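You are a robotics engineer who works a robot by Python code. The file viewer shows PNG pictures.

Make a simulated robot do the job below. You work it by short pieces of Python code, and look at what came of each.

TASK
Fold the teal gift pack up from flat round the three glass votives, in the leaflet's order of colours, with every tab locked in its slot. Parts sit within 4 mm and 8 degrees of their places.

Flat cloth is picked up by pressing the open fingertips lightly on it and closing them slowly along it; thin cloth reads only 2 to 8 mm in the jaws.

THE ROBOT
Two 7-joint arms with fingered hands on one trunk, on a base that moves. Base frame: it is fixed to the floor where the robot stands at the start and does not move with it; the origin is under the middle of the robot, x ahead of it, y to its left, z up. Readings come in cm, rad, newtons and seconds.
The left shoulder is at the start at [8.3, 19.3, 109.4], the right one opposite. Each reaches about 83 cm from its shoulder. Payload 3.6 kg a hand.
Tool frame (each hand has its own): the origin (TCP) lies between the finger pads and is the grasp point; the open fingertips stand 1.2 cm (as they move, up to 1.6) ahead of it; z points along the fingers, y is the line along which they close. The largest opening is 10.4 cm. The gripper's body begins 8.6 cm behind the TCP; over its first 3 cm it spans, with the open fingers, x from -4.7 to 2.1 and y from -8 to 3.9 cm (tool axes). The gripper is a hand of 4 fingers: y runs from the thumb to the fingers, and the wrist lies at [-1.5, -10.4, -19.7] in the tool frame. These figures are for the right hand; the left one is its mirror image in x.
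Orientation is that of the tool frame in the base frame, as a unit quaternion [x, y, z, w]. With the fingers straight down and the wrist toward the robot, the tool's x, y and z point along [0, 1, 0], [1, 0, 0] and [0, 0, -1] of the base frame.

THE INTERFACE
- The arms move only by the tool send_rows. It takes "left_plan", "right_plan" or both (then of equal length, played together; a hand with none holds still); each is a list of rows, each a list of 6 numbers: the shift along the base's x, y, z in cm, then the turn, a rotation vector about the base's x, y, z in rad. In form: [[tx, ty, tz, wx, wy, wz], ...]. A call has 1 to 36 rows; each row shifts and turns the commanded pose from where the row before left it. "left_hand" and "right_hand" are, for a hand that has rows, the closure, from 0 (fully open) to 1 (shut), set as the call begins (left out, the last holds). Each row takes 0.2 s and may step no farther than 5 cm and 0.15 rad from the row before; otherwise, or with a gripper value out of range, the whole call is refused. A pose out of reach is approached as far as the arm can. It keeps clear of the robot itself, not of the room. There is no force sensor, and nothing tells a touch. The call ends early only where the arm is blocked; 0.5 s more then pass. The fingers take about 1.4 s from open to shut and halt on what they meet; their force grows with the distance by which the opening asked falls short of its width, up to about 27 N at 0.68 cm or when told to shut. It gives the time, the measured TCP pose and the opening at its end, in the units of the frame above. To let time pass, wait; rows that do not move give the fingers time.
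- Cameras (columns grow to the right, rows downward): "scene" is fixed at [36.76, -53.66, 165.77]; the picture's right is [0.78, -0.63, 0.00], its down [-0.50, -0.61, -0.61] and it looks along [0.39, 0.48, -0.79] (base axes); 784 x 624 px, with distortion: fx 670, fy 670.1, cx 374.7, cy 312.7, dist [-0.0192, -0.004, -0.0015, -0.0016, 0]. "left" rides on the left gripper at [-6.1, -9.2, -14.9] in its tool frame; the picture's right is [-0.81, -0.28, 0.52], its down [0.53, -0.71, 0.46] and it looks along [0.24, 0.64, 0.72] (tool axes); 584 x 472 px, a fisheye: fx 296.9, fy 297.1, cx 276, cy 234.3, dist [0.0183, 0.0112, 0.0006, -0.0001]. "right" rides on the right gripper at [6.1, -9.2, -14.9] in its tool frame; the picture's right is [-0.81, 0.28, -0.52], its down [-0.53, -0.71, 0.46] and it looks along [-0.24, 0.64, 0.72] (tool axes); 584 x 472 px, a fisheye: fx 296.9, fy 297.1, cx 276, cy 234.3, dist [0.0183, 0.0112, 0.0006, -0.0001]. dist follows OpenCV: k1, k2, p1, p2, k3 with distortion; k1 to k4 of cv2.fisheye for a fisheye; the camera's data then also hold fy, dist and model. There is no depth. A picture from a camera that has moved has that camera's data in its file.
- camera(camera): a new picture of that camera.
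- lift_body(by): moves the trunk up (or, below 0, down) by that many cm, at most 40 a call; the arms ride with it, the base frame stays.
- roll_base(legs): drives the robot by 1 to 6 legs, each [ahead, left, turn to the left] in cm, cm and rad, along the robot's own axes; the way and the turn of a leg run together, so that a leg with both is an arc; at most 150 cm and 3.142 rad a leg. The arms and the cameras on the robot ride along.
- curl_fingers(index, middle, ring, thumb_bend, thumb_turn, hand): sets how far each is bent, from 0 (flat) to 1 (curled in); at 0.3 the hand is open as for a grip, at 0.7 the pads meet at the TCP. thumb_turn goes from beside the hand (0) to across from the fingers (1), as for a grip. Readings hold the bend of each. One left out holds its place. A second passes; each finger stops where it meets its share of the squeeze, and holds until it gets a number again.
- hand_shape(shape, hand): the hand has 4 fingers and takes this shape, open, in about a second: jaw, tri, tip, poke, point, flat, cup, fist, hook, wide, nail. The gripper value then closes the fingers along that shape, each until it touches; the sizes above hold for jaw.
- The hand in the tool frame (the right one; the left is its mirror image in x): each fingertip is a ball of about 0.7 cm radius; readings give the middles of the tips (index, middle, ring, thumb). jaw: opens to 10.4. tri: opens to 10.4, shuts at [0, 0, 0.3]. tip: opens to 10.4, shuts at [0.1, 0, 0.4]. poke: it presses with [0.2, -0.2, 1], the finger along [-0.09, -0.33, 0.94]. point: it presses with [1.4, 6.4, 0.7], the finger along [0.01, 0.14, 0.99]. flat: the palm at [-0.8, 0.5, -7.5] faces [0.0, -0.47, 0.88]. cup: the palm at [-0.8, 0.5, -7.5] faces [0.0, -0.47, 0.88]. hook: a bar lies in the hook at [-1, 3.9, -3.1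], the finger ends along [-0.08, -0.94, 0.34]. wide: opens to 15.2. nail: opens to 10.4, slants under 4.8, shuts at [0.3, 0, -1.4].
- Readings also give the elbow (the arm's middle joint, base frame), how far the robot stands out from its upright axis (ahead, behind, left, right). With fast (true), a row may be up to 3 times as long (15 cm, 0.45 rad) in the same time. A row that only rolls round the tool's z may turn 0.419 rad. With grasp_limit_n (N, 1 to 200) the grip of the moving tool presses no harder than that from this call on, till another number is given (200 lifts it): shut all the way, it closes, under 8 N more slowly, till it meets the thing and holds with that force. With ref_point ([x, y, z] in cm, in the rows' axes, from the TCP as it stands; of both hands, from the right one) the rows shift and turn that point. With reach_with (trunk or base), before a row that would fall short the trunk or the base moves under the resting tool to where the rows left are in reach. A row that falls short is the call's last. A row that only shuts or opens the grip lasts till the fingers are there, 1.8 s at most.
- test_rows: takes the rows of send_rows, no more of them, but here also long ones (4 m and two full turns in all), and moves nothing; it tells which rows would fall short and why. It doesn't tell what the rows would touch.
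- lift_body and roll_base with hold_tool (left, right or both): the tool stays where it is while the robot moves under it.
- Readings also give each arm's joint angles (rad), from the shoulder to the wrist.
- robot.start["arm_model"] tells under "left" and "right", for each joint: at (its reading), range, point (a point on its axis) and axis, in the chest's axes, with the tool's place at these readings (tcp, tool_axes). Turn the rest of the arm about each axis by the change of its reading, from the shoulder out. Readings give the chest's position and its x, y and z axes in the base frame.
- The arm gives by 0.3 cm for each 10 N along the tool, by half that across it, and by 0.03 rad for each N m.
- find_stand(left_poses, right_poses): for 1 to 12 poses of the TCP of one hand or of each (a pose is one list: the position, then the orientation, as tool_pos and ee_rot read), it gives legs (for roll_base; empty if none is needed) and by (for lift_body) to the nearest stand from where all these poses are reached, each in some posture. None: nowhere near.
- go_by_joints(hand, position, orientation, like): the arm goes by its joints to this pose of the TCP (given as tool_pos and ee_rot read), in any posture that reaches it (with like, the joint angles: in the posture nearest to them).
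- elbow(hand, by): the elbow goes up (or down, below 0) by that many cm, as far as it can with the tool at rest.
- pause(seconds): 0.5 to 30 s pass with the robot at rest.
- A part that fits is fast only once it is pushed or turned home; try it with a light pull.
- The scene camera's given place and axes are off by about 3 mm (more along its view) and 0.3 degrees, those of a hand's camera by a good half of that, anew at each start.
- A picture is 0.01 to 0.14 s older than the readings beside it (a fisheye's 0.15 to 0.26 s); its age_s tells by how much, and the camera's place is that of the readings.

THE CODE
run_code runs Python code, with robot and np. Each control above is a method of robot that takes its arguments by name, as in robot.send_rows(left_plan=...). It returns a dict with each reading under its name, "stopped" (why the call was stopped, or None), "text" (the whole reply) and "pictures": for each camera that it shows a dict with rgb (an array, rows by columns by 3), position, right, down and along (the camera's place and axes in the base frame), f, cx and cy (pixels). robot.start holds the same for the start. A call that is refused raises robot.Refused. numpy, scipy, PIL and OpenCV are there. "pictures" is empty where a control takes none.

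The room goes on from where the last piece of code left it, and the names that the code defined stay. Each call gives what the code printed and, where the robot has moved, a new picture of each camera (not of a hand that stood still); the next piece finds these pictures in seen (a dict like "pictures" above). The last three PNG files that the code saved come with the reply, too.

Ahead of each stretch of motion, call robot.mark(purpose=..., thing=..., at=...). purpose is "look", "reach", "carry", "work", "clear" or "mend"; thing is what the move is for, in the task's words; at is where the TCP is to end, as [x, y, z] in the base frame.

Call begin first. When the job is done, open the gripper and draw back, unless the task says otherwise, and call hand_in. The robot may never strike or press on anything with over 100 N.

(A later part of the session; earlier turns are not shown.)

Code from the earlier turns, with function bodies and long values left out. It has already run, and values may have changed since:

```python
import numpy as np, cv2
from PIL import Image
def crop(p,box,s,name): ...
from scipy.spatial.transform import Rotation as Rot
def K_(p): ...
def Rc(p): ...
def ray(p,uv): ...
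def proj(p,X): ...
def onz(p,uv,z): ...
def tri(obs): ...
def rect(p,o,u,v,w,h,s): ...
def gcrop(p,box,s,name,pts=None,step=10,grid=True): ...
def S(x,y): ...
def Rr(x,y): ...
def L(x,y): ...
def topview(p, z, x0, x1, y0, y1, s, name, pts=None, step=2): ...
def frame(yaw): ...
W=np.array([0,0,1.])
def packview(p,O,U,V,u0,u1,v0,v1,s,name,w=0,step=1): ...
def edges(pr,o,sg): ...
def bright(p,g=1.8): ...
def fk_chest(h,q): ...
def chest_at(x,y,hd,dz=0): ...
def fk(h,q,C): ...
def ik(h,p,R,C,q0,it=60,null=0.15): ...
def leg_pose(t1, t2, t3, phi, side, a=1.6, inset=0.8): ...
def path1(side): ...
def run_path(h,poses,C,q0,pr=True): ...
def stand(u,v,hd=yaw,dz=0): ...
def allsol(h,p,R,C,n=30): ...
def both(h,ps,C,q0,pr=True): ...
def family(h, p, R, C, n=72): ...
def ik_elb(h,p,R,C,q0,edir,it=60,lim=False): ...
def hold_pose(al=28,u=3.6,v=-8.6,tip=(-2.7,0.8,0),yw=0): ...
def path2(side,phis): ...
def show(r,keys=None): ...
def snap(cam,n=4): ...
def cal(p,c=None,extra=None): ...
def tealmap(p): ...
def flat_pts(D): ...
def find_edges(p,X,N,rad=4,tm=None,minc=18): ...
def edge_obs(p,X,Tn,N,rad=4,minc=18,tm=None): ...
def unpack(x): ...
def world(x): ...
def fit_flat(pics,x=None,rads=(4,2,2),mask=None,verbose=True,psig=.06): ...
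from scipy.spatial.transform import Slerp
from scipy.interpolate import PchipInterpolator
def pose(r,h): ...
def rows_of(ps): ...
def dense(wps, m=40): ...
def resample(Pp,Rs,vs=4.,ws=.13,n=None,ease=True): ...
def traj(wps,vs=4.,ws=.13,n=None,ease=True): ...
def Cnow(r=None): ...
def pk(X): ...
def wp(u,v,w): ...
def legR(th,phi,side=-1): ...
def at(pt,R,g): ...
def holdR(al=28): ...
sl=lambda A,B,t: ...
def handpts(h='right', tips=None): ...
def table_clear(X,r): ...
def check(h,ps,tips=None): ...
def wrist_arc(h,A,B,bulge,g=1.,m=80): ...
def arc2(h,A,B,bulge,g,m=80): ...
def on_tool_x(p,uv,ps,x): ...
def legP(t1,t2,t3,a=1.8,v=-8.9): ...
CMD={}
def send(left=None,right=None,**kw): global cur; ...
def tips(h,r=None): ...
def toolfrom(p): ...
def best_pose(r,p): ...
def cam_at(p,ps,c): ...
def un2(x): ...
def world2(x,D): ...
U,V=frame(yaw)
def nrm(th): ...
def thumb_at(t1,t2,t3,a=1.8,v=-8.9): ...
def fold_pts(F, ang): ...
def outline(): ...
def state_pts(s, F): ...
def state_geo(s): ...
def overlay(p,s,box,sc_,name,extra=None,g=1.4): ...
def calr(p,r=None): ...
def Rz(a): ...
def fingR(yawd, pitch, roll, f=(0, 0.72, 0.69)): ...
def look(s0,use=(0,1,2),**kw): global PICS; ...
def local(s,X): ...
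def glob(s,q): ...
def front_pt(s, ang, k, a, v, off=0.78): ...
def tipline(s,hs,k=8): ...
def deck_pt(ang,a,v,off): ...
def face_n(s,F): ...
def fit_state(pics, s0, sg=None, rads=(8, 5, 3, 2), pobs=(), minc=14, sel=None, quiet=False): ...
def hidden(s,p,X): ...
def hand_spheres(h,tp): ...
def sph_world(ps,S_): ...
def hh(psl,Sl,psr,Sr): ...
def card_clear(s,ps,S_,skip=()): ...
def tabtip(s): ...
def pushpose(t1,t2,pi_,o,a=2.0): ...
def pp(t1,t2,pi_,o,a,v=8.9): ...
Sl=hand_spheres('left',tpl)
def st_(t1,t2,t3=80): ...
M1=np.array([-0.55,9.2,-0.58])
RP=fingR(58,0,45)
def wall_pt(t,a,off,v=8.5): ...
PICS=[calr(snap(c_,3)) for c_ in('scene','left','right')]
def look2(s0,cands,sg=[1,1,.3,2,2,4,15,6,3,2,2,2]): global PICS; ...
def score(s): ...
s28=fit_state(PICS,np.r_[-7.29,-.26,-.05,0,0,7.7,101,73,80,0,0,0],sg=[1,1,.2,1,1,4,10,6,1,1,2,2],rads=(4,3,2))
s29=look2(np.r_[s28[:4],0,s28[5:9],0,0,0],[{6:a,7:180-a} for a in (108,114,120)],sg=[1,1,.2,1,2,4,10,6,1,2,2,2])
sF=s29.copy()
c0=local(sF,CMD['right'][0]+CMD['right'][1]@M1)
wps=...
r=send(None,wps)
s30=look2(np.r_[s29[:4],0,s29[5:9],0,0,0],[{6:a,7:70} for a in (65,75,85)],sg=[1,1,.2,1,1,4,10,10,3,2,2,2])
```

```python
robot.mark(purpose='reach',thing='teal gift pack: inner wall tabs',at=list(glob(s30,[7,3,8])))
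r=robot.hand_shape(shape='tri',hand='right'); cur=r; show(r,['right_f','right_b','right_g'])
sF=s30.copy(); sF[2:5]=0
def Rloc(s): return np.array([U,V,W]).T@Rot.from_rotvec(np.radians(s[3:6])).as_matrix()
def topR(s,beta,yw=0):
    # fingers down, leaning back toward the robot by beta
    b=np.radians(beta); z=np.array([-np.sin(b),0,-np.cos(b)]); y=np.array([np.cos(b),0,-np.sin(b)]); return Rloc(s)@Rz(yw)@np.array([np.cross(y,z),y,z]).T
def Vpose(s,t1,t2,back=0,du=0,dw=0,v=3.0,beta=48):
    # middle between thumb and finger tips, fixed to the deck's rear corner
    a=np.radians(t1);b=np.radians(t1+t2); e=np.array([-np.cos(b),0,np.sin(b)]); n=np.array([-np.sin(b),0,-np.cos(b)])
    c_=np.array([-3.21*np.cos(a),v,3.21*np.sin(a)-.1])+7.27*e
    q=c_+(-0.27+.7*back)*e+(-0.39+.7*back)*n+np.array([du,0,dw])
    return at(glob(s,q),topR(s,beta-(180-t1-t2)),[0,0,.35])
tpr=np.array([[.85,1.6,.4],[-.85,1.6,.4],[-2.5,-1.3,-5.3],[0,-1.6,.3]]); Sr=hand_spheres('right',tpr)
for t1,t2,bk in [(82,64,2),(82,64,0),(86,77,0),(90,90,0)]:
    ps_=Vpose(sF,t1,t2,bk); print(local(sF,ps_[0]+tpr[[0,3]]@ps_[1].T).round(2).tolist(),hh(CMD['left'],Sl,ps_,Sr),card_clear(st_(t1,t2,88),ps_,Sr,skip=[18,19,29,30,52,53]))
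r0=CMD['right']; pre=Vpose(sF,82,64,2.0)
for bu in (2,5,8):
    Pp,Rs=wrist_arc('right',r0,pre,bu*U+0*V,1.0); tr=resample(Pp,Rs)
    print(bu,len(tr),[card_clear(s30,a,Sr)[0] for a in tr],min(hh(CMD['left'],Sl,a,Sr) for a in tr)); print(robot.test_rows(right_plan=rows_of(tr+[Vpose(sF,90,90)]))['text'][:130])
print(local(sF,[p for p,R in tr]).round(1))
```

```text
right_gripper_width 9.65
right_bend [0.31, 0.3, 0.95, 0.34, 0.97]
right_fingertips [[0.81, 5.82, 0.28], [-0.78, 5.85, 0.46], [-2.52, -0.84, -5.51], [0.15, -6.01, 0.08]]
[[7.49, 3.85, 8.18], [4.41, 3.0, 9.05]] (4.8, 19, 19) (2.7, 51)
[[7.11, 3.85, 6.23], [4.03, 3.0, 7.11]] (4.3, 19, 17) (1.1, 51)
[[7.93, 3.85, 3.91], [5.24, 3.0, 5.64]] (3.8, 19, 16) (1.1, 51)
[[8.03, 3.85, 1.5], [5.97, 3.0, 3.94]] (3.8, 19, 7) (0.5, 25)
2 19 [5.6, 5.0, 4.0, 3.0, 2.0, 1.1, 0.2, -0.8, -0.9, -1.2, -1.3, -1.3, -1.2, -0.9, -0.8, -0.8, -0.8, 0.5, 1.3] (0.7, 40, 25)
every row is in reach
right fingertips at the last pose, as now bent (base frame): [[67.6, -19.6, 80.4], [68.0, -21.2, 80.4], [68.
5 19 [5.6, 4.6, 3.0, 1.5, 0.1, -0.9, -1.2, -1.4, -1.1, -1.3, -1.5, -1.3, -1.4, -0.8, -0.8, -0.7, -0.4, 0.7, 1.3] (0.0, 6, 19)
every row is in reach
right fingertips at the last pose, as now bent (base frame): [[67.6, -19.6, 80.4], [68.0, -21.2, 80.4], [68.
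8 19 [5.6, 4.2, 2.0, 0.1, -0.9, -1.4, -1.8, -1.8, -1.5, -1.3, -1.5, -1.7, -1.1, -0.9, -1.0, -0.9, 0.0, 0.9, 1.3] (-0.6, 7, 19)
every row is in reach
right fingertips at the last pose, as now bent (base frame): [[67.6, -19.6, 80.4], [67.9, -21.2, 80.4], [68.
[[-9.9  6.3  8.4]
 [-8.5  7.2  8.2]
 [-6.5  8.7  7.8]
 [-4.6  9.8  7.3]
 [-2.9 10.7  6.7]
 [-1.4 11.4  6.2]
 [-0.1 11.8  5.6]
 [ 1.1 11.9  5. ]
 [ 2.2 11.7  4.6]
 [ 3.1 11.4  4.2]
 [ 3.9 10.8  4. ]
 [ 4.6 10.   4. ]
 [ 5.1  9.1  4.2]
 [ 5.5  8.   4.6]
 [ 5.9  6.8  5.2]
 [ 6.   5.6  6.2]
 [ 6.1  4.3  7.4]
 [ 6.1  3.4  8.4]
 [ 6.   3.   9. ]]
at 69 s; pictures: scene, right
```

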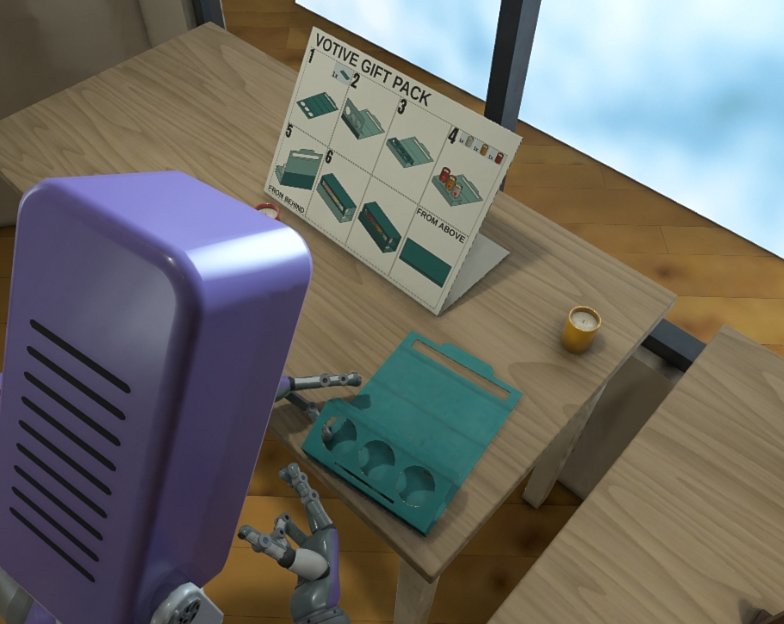

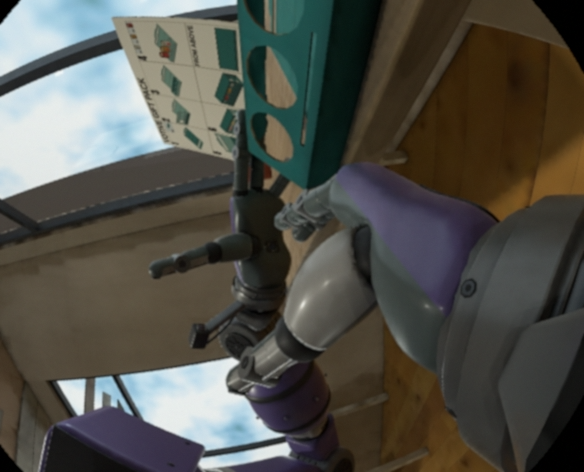

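```python
SrO=hand_spheres('right',cur['right_fingertips'])
def tcp_path(A,B,via,ts=None,g=lambda t:t,m=80):
    t=np.linspace(0,1,m); pts_=[A[0]]+list(via)+[B[0]]
    if ts is None:
        d=np.r_[0,np.cumsum(np.linalg.norm(np.diff(pts_,axis=0),axis=1))]; ts=d/d[-1]
    return PchipInterpolator(ts,pts_)(t),Slerp([0,1],Rot.from_matrix([A[1],B[1]]))(g(t))
for via,ts in [([[-3,2,13.5],[5,2.8,12.5]],[0,.4,.85,1]),([[-2,0,14],[5.5,2.5,12.5]],[0,.35,.85,1]),([[0,0,14],[5.8,2.5,12.5]],[0,.35,.85,1])]:
    tr=resample(*tcp_path(r0,pre,[glob(sF,q) for q in via],ts))
    print(len(tr),[card_clear(s30,a,SrO if i<7 else Sr)[0] for i,a in enumerate(tr)],min(hh(CMD['left'],Sl,a,SrO if i<7 else Sr) for i,a in enumerate(tr)))
    tx=robot.test_rows(right_plan=rows_of(tr+[Vpose(sF,90,90)]))['text']; print(tx[:130])
    if tx.startswith('every'): break
if tx.startswith('every') and min(card_clear(s30,a,SrO if i<7 else Sr)[0] for i,a in enumerate(tr))>1:
    r=send(None,tr,right_hand=0.82); show(r,['right_fingert','right_b'])
    s31=look2(s30,[{}],sg=[1,1,.2,1,1,4,10,10,3,2,2,2]); print(local(s31,tips('right')))
```

```text
19 [3.8, 3.2, 2.6, 2.9, 3.2, 3.5, 3.6, 5.1, 4.7, 4.4, 4.4, 4.4, 4.0, 3.7, 3.5, 3.3, 2.4, 1.6, 1.3] (4.8, 19, 19)
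right hand would fall short: row 3, 4, 5, 6, 7, 8 (row 3: joint 4 at its end (1 is at the shoulder); short by 0.8 cm and 0.07 rad;
19 [3.8, 2.9, 2.3, 2.7, 3.0, 3.2, 3.1, 4.5, 4.3, 4.4, 4.6, 4.3, 4.0, 3.8, 3.7, 3.4, 2.4, 1.6, 1.3] (4.8, 19, 19)
right hand would fall short: row 3, 4 (row 3: joint 4 at its end (1 is at the shoulder); short by 0.7 cm and 0.035 rad; another po
19 [3.8, 2.6, 1.8, 1.9, 2.0, 2.1, 2.6, 3.8, 4.1, 4.4, 4.4, 4.1, 4.0, 3.9, 3.8, 3.5, 2.5, 1.7, 1.3] (4.8, 19, 19)
every row is in reach
right fingertips at the last pose, as now bent (base frame): [[67.6, -19.6, 80.5], [68.0, -21.2, 80.4], [68.
left pk [-7.94  7.92  4.32] err [0.23 0.03 0.73] [ 0.007 -0.037  0.007] q [ 0.04  0.72  0.18  2.45  1.32 -0.68  0.67] w 16.65
right pk [-1.64  3.53  9.13] err [0.08 0.05 0.18] [ 0.001 -0.001 -0.001] q [ 2.09  0.24 -1.41  1.96 -1.97  1.72 -1.62] w 1.7
stopped None t 75.6
right_bend [0.63, 0.63, 0.95, 0.64, 1.0]
right_fingertips [[0.88, 1.6, 0.37], [-0.82, 1.61, 0.42], [-2.55, -0.75, -5.51], [-0.07, -1.68, 0.3]]
score 326 pos [-7.23 -0.28  0.03] rot [0.  0.7 8.2] H [79.2 67.2 79.9  2.3 -2.3  0.3]
[[ 7.449  3.864  8.436]
 [ 7.438  2.164  8.387]
 [ 6.492  0.446 14.702]
 [ 4.267  2.932  9.258]]
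at 76 s; pictures: scene, right
```

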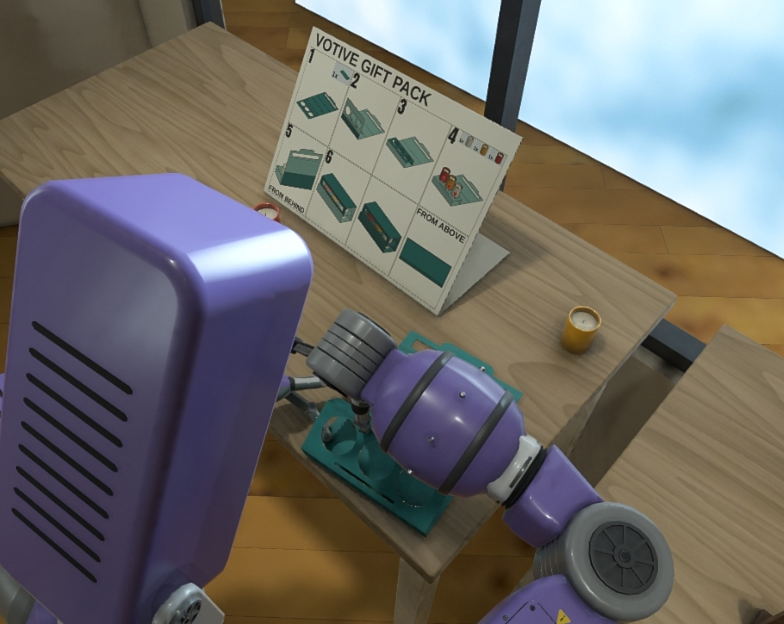

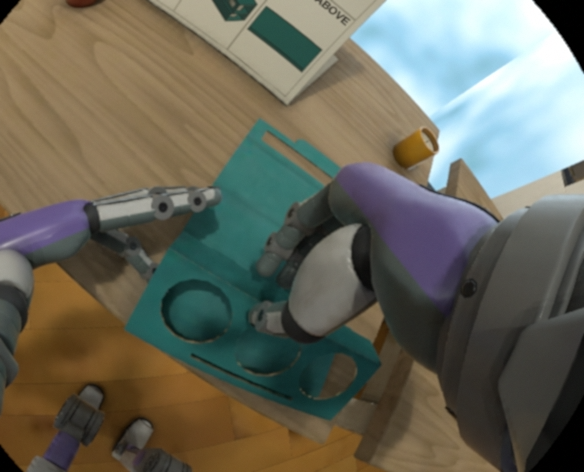

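```python
sF=s31.copy(); sF[2:5]=0
wps=[CMD['right'],Vpose(sF,81,65,1.0),Vpose(sF,81,66,.2),Vpose(sF,83,71,0),Vpose(sF,85,77,0),Vpose(sF,87,82,0),Vpose(sF,88,85,0)]
robot.mark(purpose='work',thing='teal gift pack: tabs into the base slots',at=list(wps[-1][0]))
r=send(None,wps); show(r,['right_fingert'])
s32=look2(np.r_[s31[:9],0,0,0],[{6:88,7:84,8:86},{6:92,7:78,8:86}],sg=[.5,.5,.2,1,1,2,8,8,8,1,1,1]); print(tabtip(s32),local(s32,tips('right')))
overlay(PICS[1],s32,(220,200,420,340),7,'a.png'); overlay(PICS[2],s32,(110,200,400,430),4.5,'b.png')
```

```text
left pk [-7.95  7.91  4.31] err [0.22 0.02 0.72] [ 0.003 -0.037  0.007] q [ 0.04  0.71  0.18  2.45  1.32 -0.68  0.67] w 16.65
right pk [-0.48  3.7   3.85] err [0.14 0.   0.01] [ 0.002 -0.002 -0.002] q [ 1.98  0.13 -1.41  1.46 -1.69  1.72 -1.96] w 1.75
stopped None t 77.2
right_fingertips [[0.88, 1.6, 0.37], [-0.81, 1.76, 0.41], [-2.55, -0.75, -5.51], [-0.07, -1.68, 0.3]]
score 412 pos [-7.17 -0.31  0.03] rot [-0.1  0.6  8.2] H [82.1 90.6 80.7  1.1 -0.  -0.4]
[7.664 0.    1.083] [[ 8.142  3.896  2.592]
 [ 8.233  2.206  2.454]
 [10.139  0.447  8.59 ]
 [ 5.682  2.948  4.763]]
at 77 s; pictures: scene, right, a.png, b.png
```

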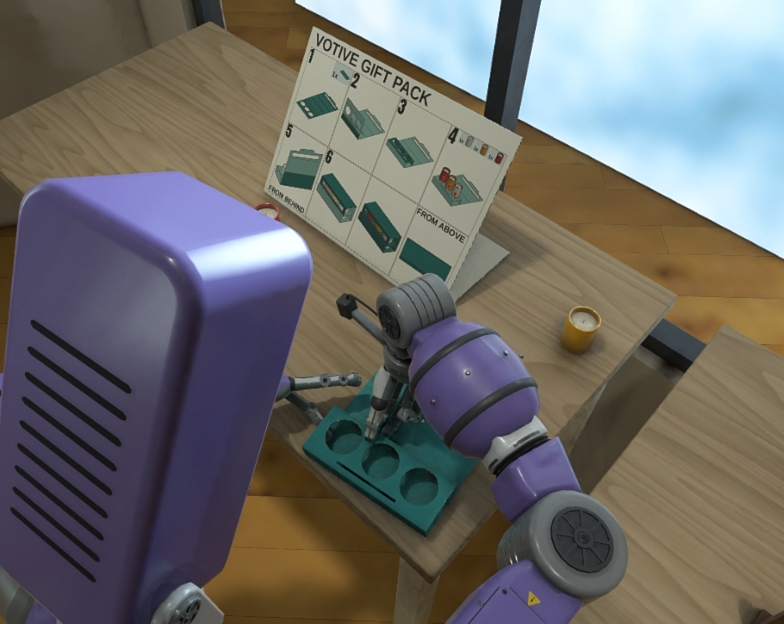

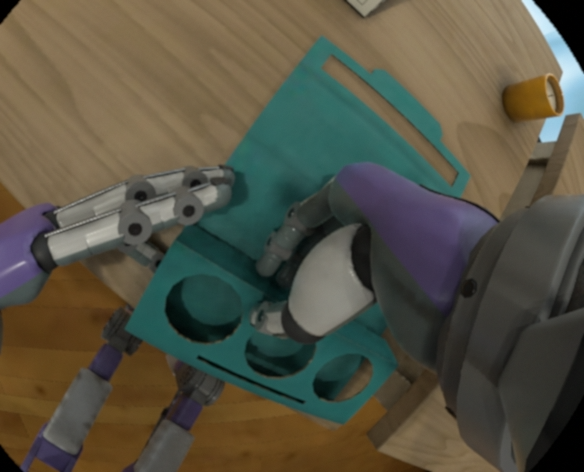

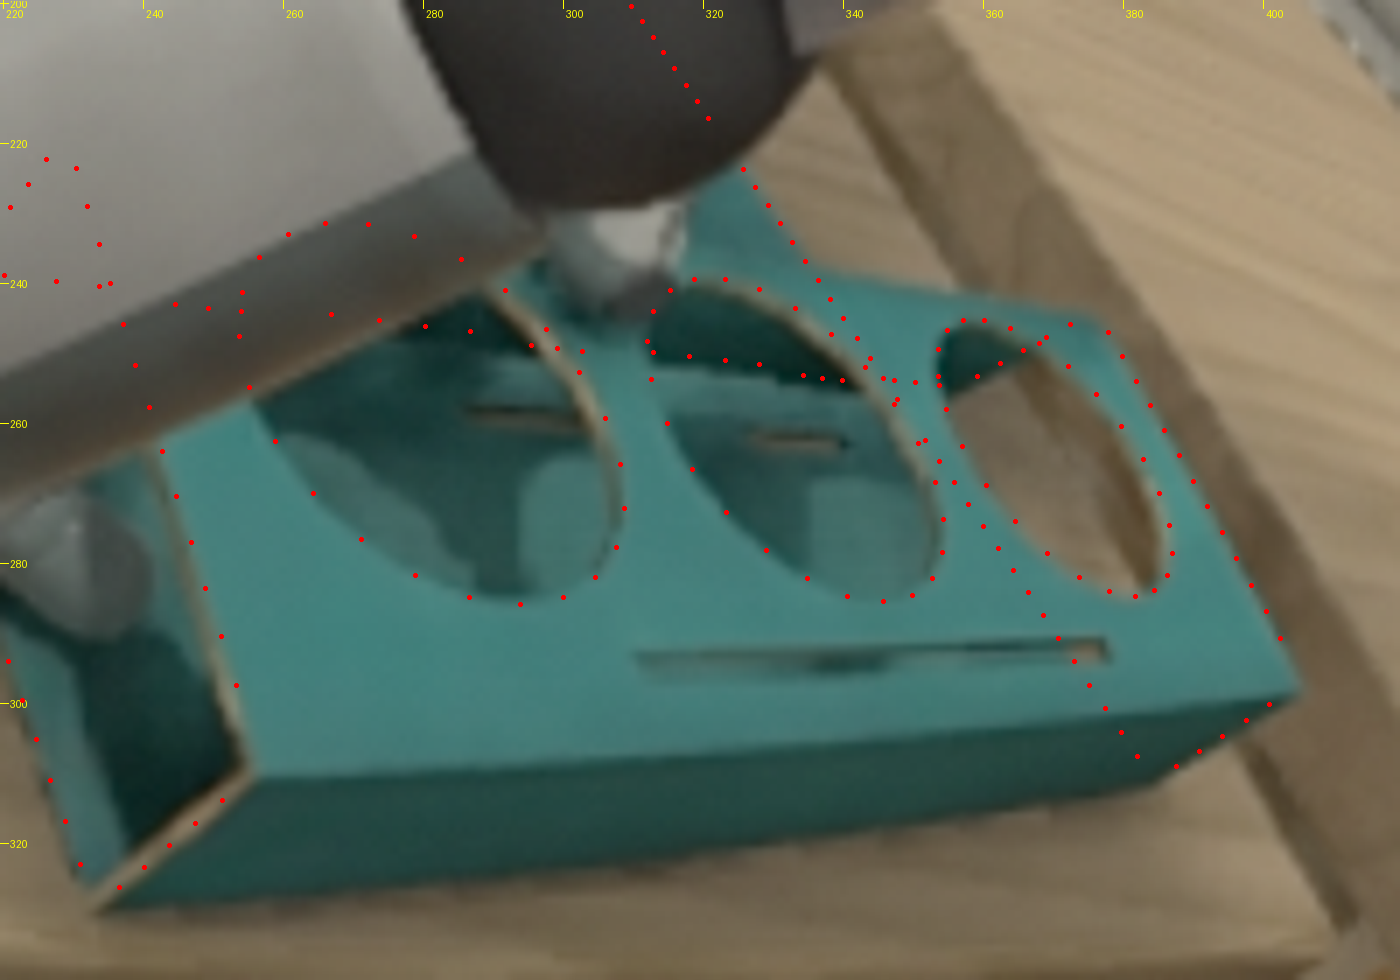

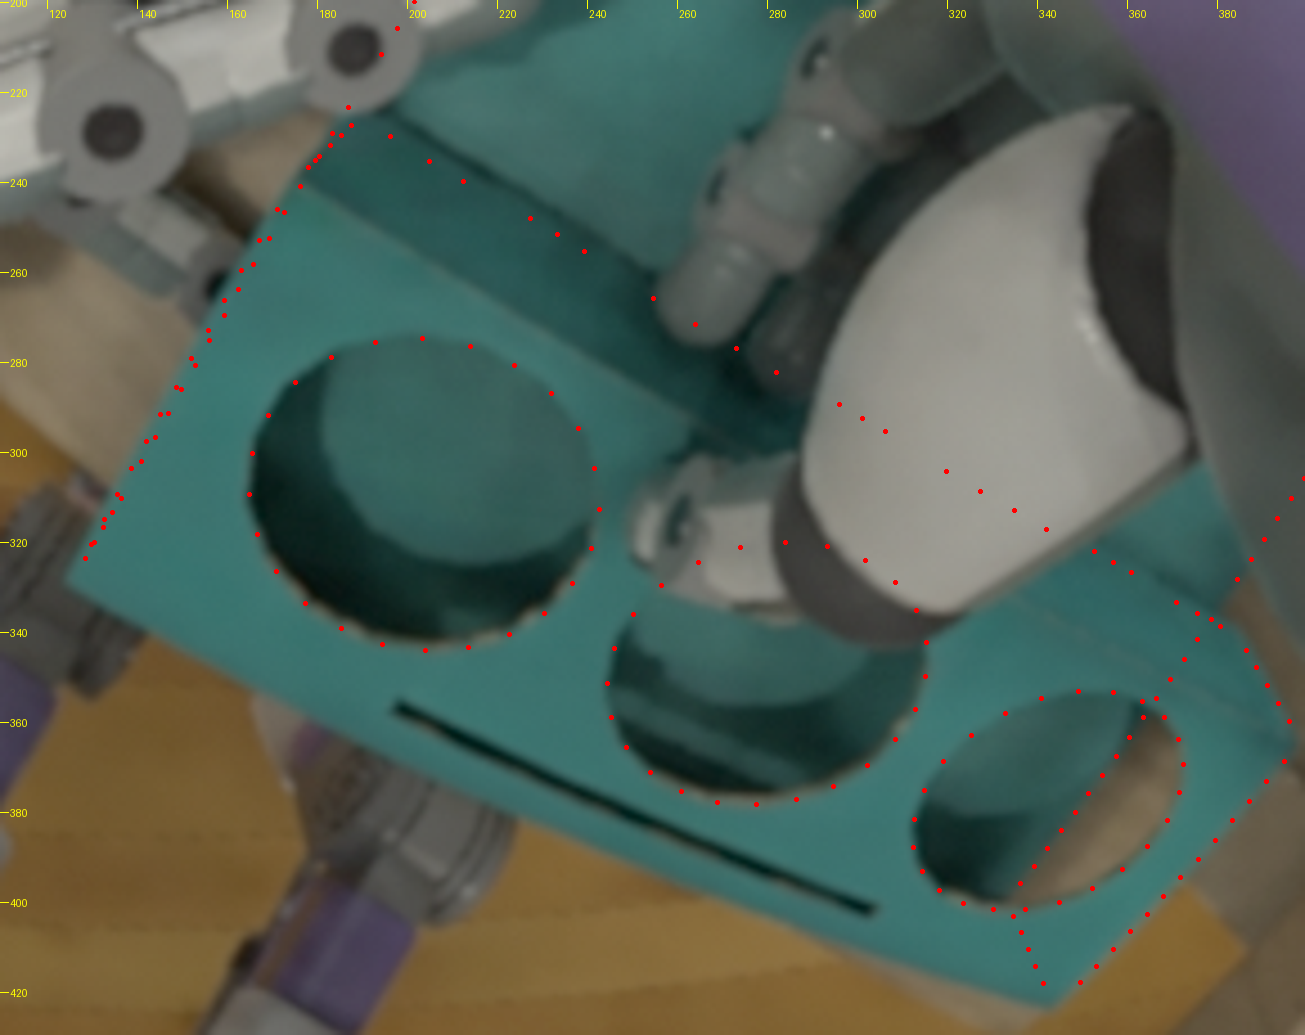

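```python
def nudge(h,s,steps):
    p,R=CMD[h]; Rl=Rloc(s); return [CMD[h]]+[(p+Rl@np.array(q,float),R) for q in steps]
r=send(None,nudge('right',sF,[[-.08,0,-.5],[-.18,0,-.95],[-.3,0,-1.15],[-.45,0,-1.3]])); show(r,['right_fingert'])
s33=look2(s32,[{6:79,7:101,8:82}],sg=[.5,.5,.2,1,1,2,8,8,8,1,1,1]); print(tabtip(s33),local(s33,tips('right')))
gcrop(bright(PICS[1],1.7),(250,225,400,300),9,'a.png',step=20); gcrop(bright(PICS[2],1.8),(160,195,300,310),9,'b.png',step=20); gcrop(bright(PICS[0],1.7),(315,410,470,540),8,'c.png',step=20)
```

```text
left pk [-7.96  7.91  4.31] err [0.21 0.02 0.72] [ 0.003 -0.037  0.007] q [ 0.04  0.71  0.18  2.45  1.32 -0.68  0.66] w 16.65
right pk [-0.77  3.67  2.76] err [0.29 0.03 0.22] [ 0.003 -0.005 -0.003] q [ 1.96  0.14 -1.42  1.48 -1.7   1.7  -1.96] w 1.99
stopped None t 78.4
right_fingertips [[0.88, 1.6, 0.37], [-0.92, 1.64, 0.36], [-2.55, -0.75, -5.51], [-0.02, -2.0, 0.28]]
score 420 pos [-7.28 -0.34  0.03] rot [0.1 0.3 8.1] H [ 77.9 101.1  75.2   0.8  -0.3  -0.2]
[7.448 0.    0.239] [[7.972 3.929 1.449]
 [8.006 2.129 1.43 ]
 [9.98  0.493 7.451]
 [5.285 3.032 3.847]]
at 78 s; pictures: scene, right, a.png, b.png, c.png
```

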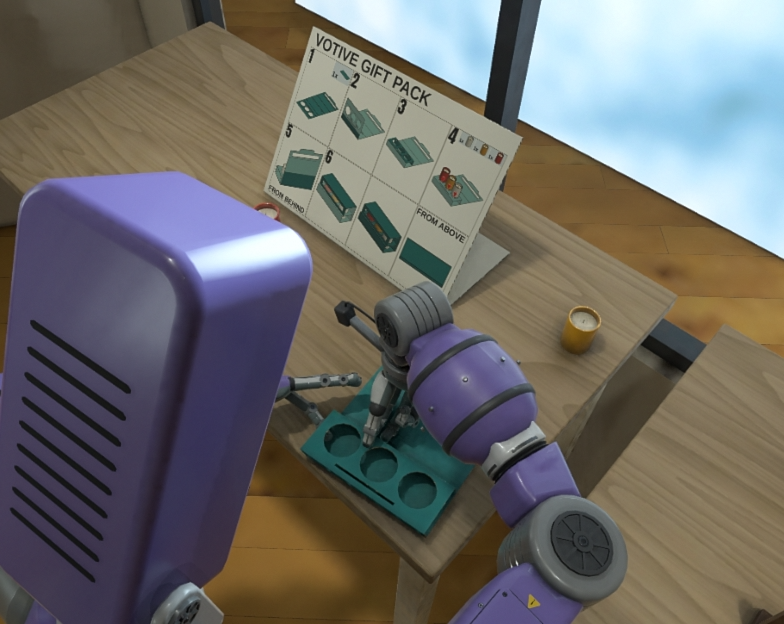

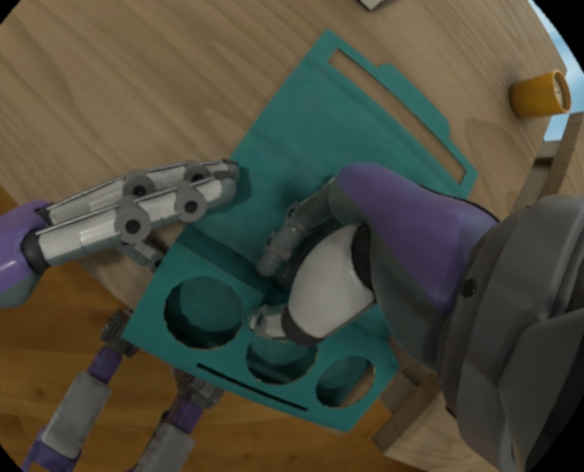

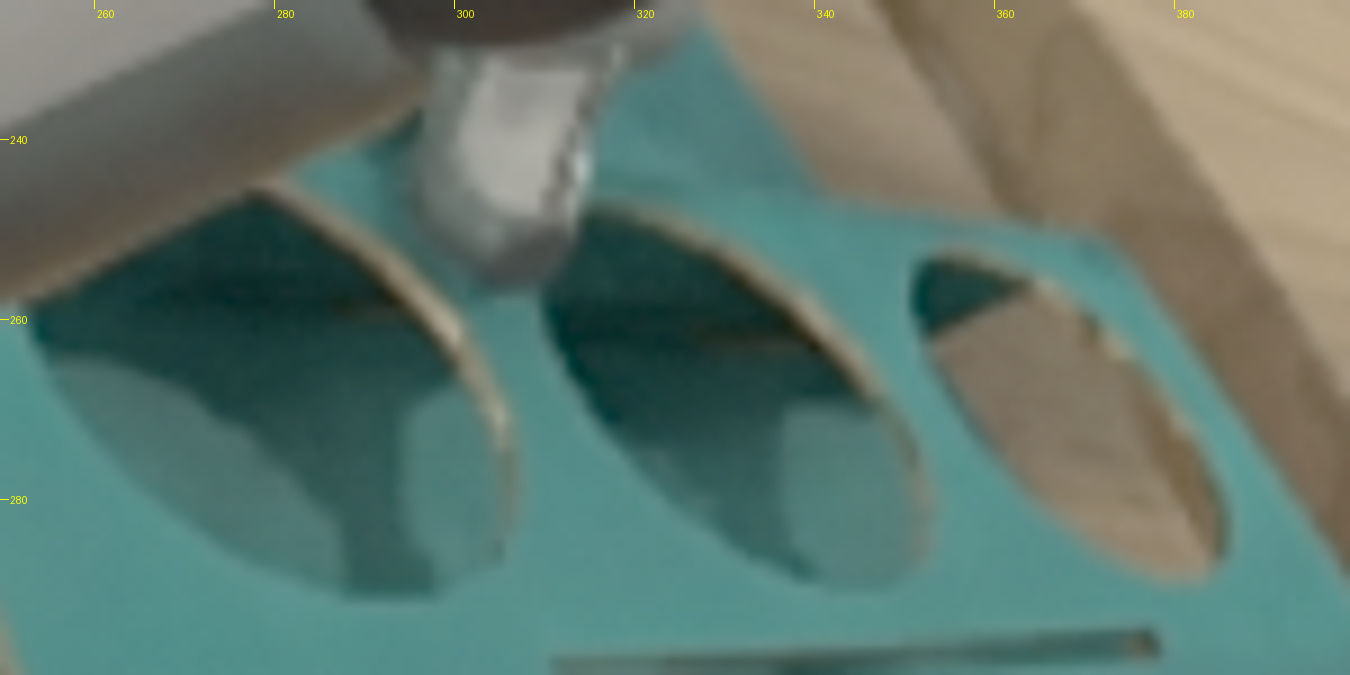

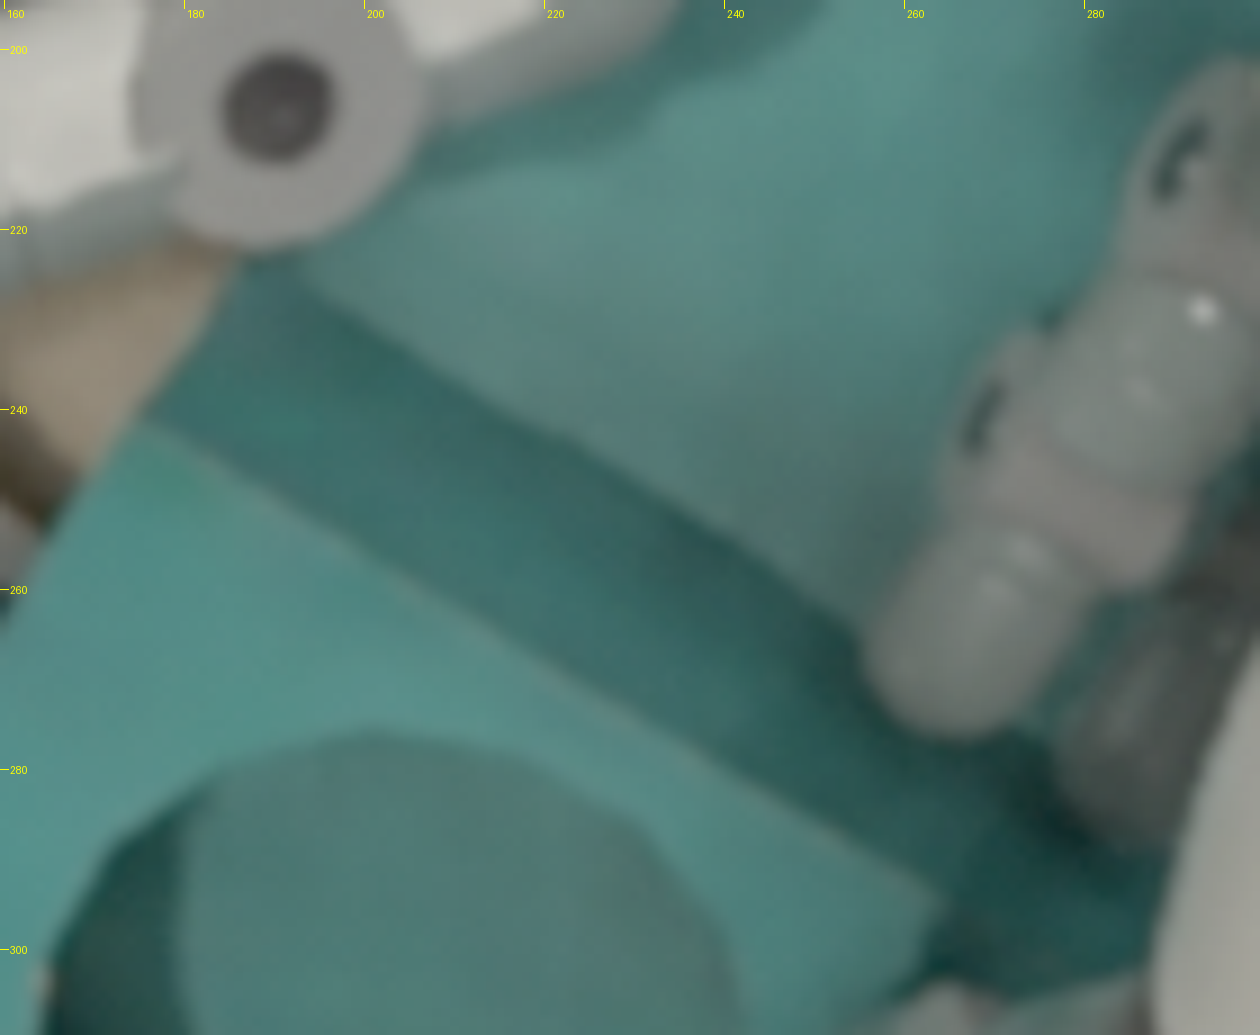

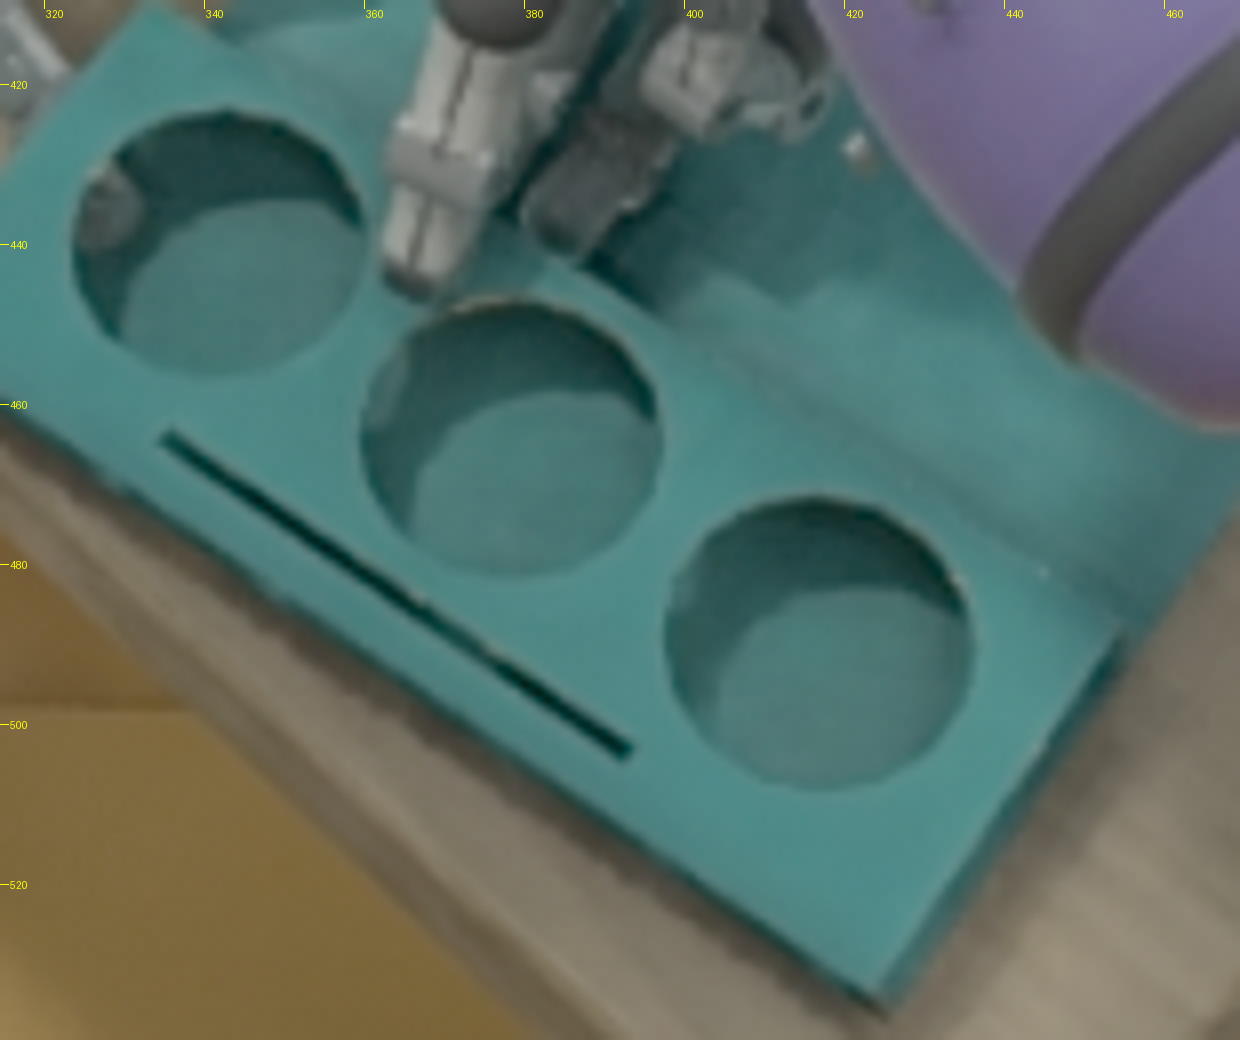

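```python
import inspect
s34=look(s33,sg=[1,1,.3,2,2,4,10,10,10,2,2,2])
print(tabtip(s34))
for p,n in zip(PICS,('sc','l','r')):
    Image.fromarray(bright(p,1.3)['rgb']).resize((int(p['rgb'].shape[1]*1.6),int(p['rgb'].shape[0]*1.6)),Image.BICUBIC).save(n+'.png')
print(cur.keys())
```

```text
[127, 128, 181] med 0.21 pos [-7.28 -0.34  0.03] rot [0.1 0.3 8.1] H [ 77.9 101.2  75.    0.7  -0.5   0.1]
[ 7.455 -0.     0.234]
dict_keys(['stopped', 'text', 't', 'left_tool_pos', 'left_ee_rot', 'left_gripper_width', 'left_shape', 'left_bend', 'left_fingertips', 'left_joint angles', 'left_elbow', 'right_tool_pos', 'right_ee_rot', 'right_gripper_width', 'right_shape', 'right_bend', 'right_fingertips', 'right_joint angles', 'right_elbow', "right joints allow a turn about the tool's z of", 'trunk travel left (down, up)', 'robot x, y, heading', 'stands out', 'chest position', 'chest axes', 'pictures'])
at 78 s; pictures: sc.png, l.png, r.png
```

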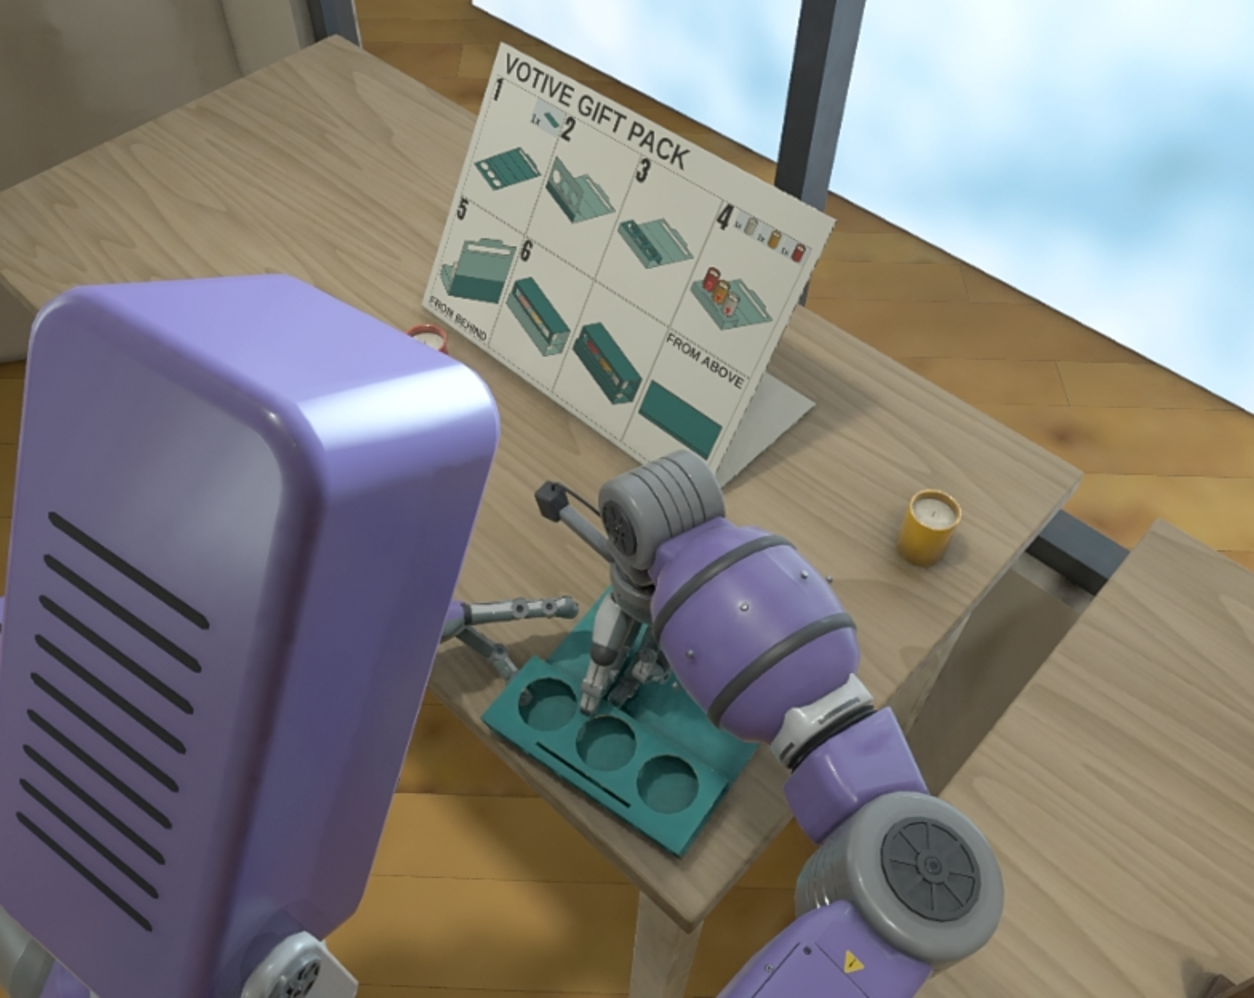

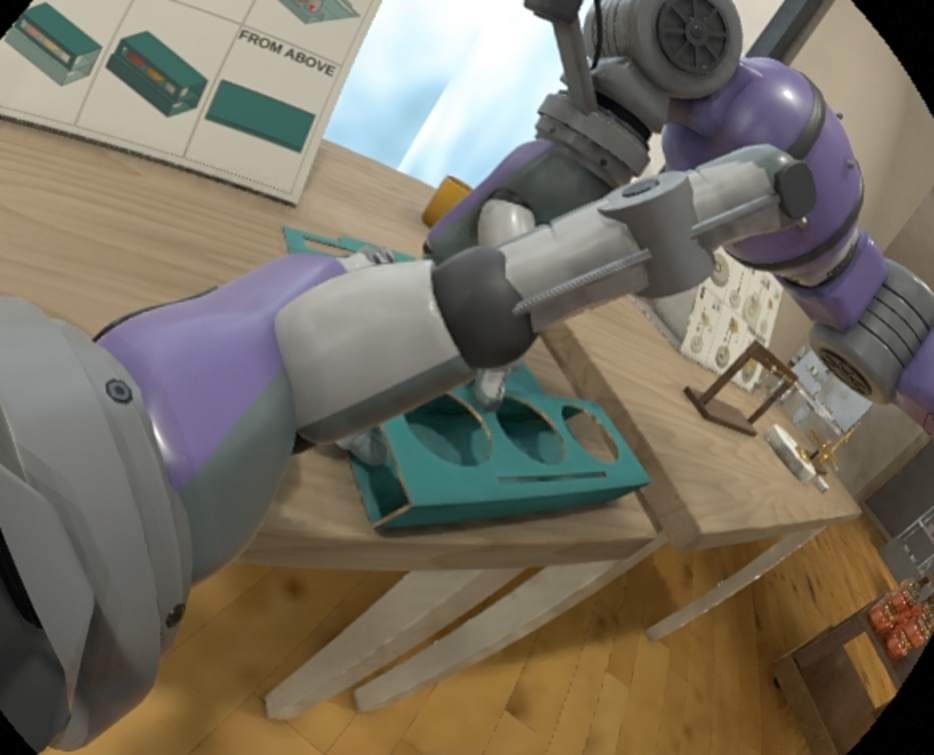

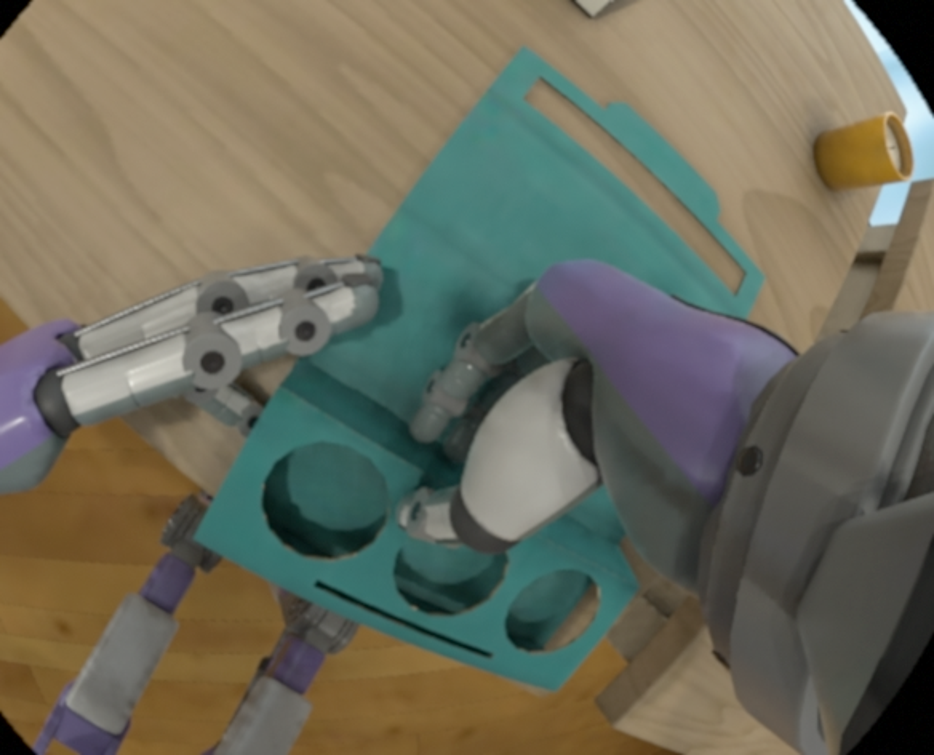

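```python
pr=calr(snap('right',8))
gcrop(bright(pr,2.2),(150,200,330,380),6,'a.png',grid=False)
overlay(pr,s34,(150,200,330,380),6,'b.png',g=2.2)
pl=calr(snap('left',8))
gcrop(bright(pl,2.2),(210,215,420,345),5.5,'c.png',grid=False)
```

```text
at 78 s; pictures: a.png, b.png, c.png
```

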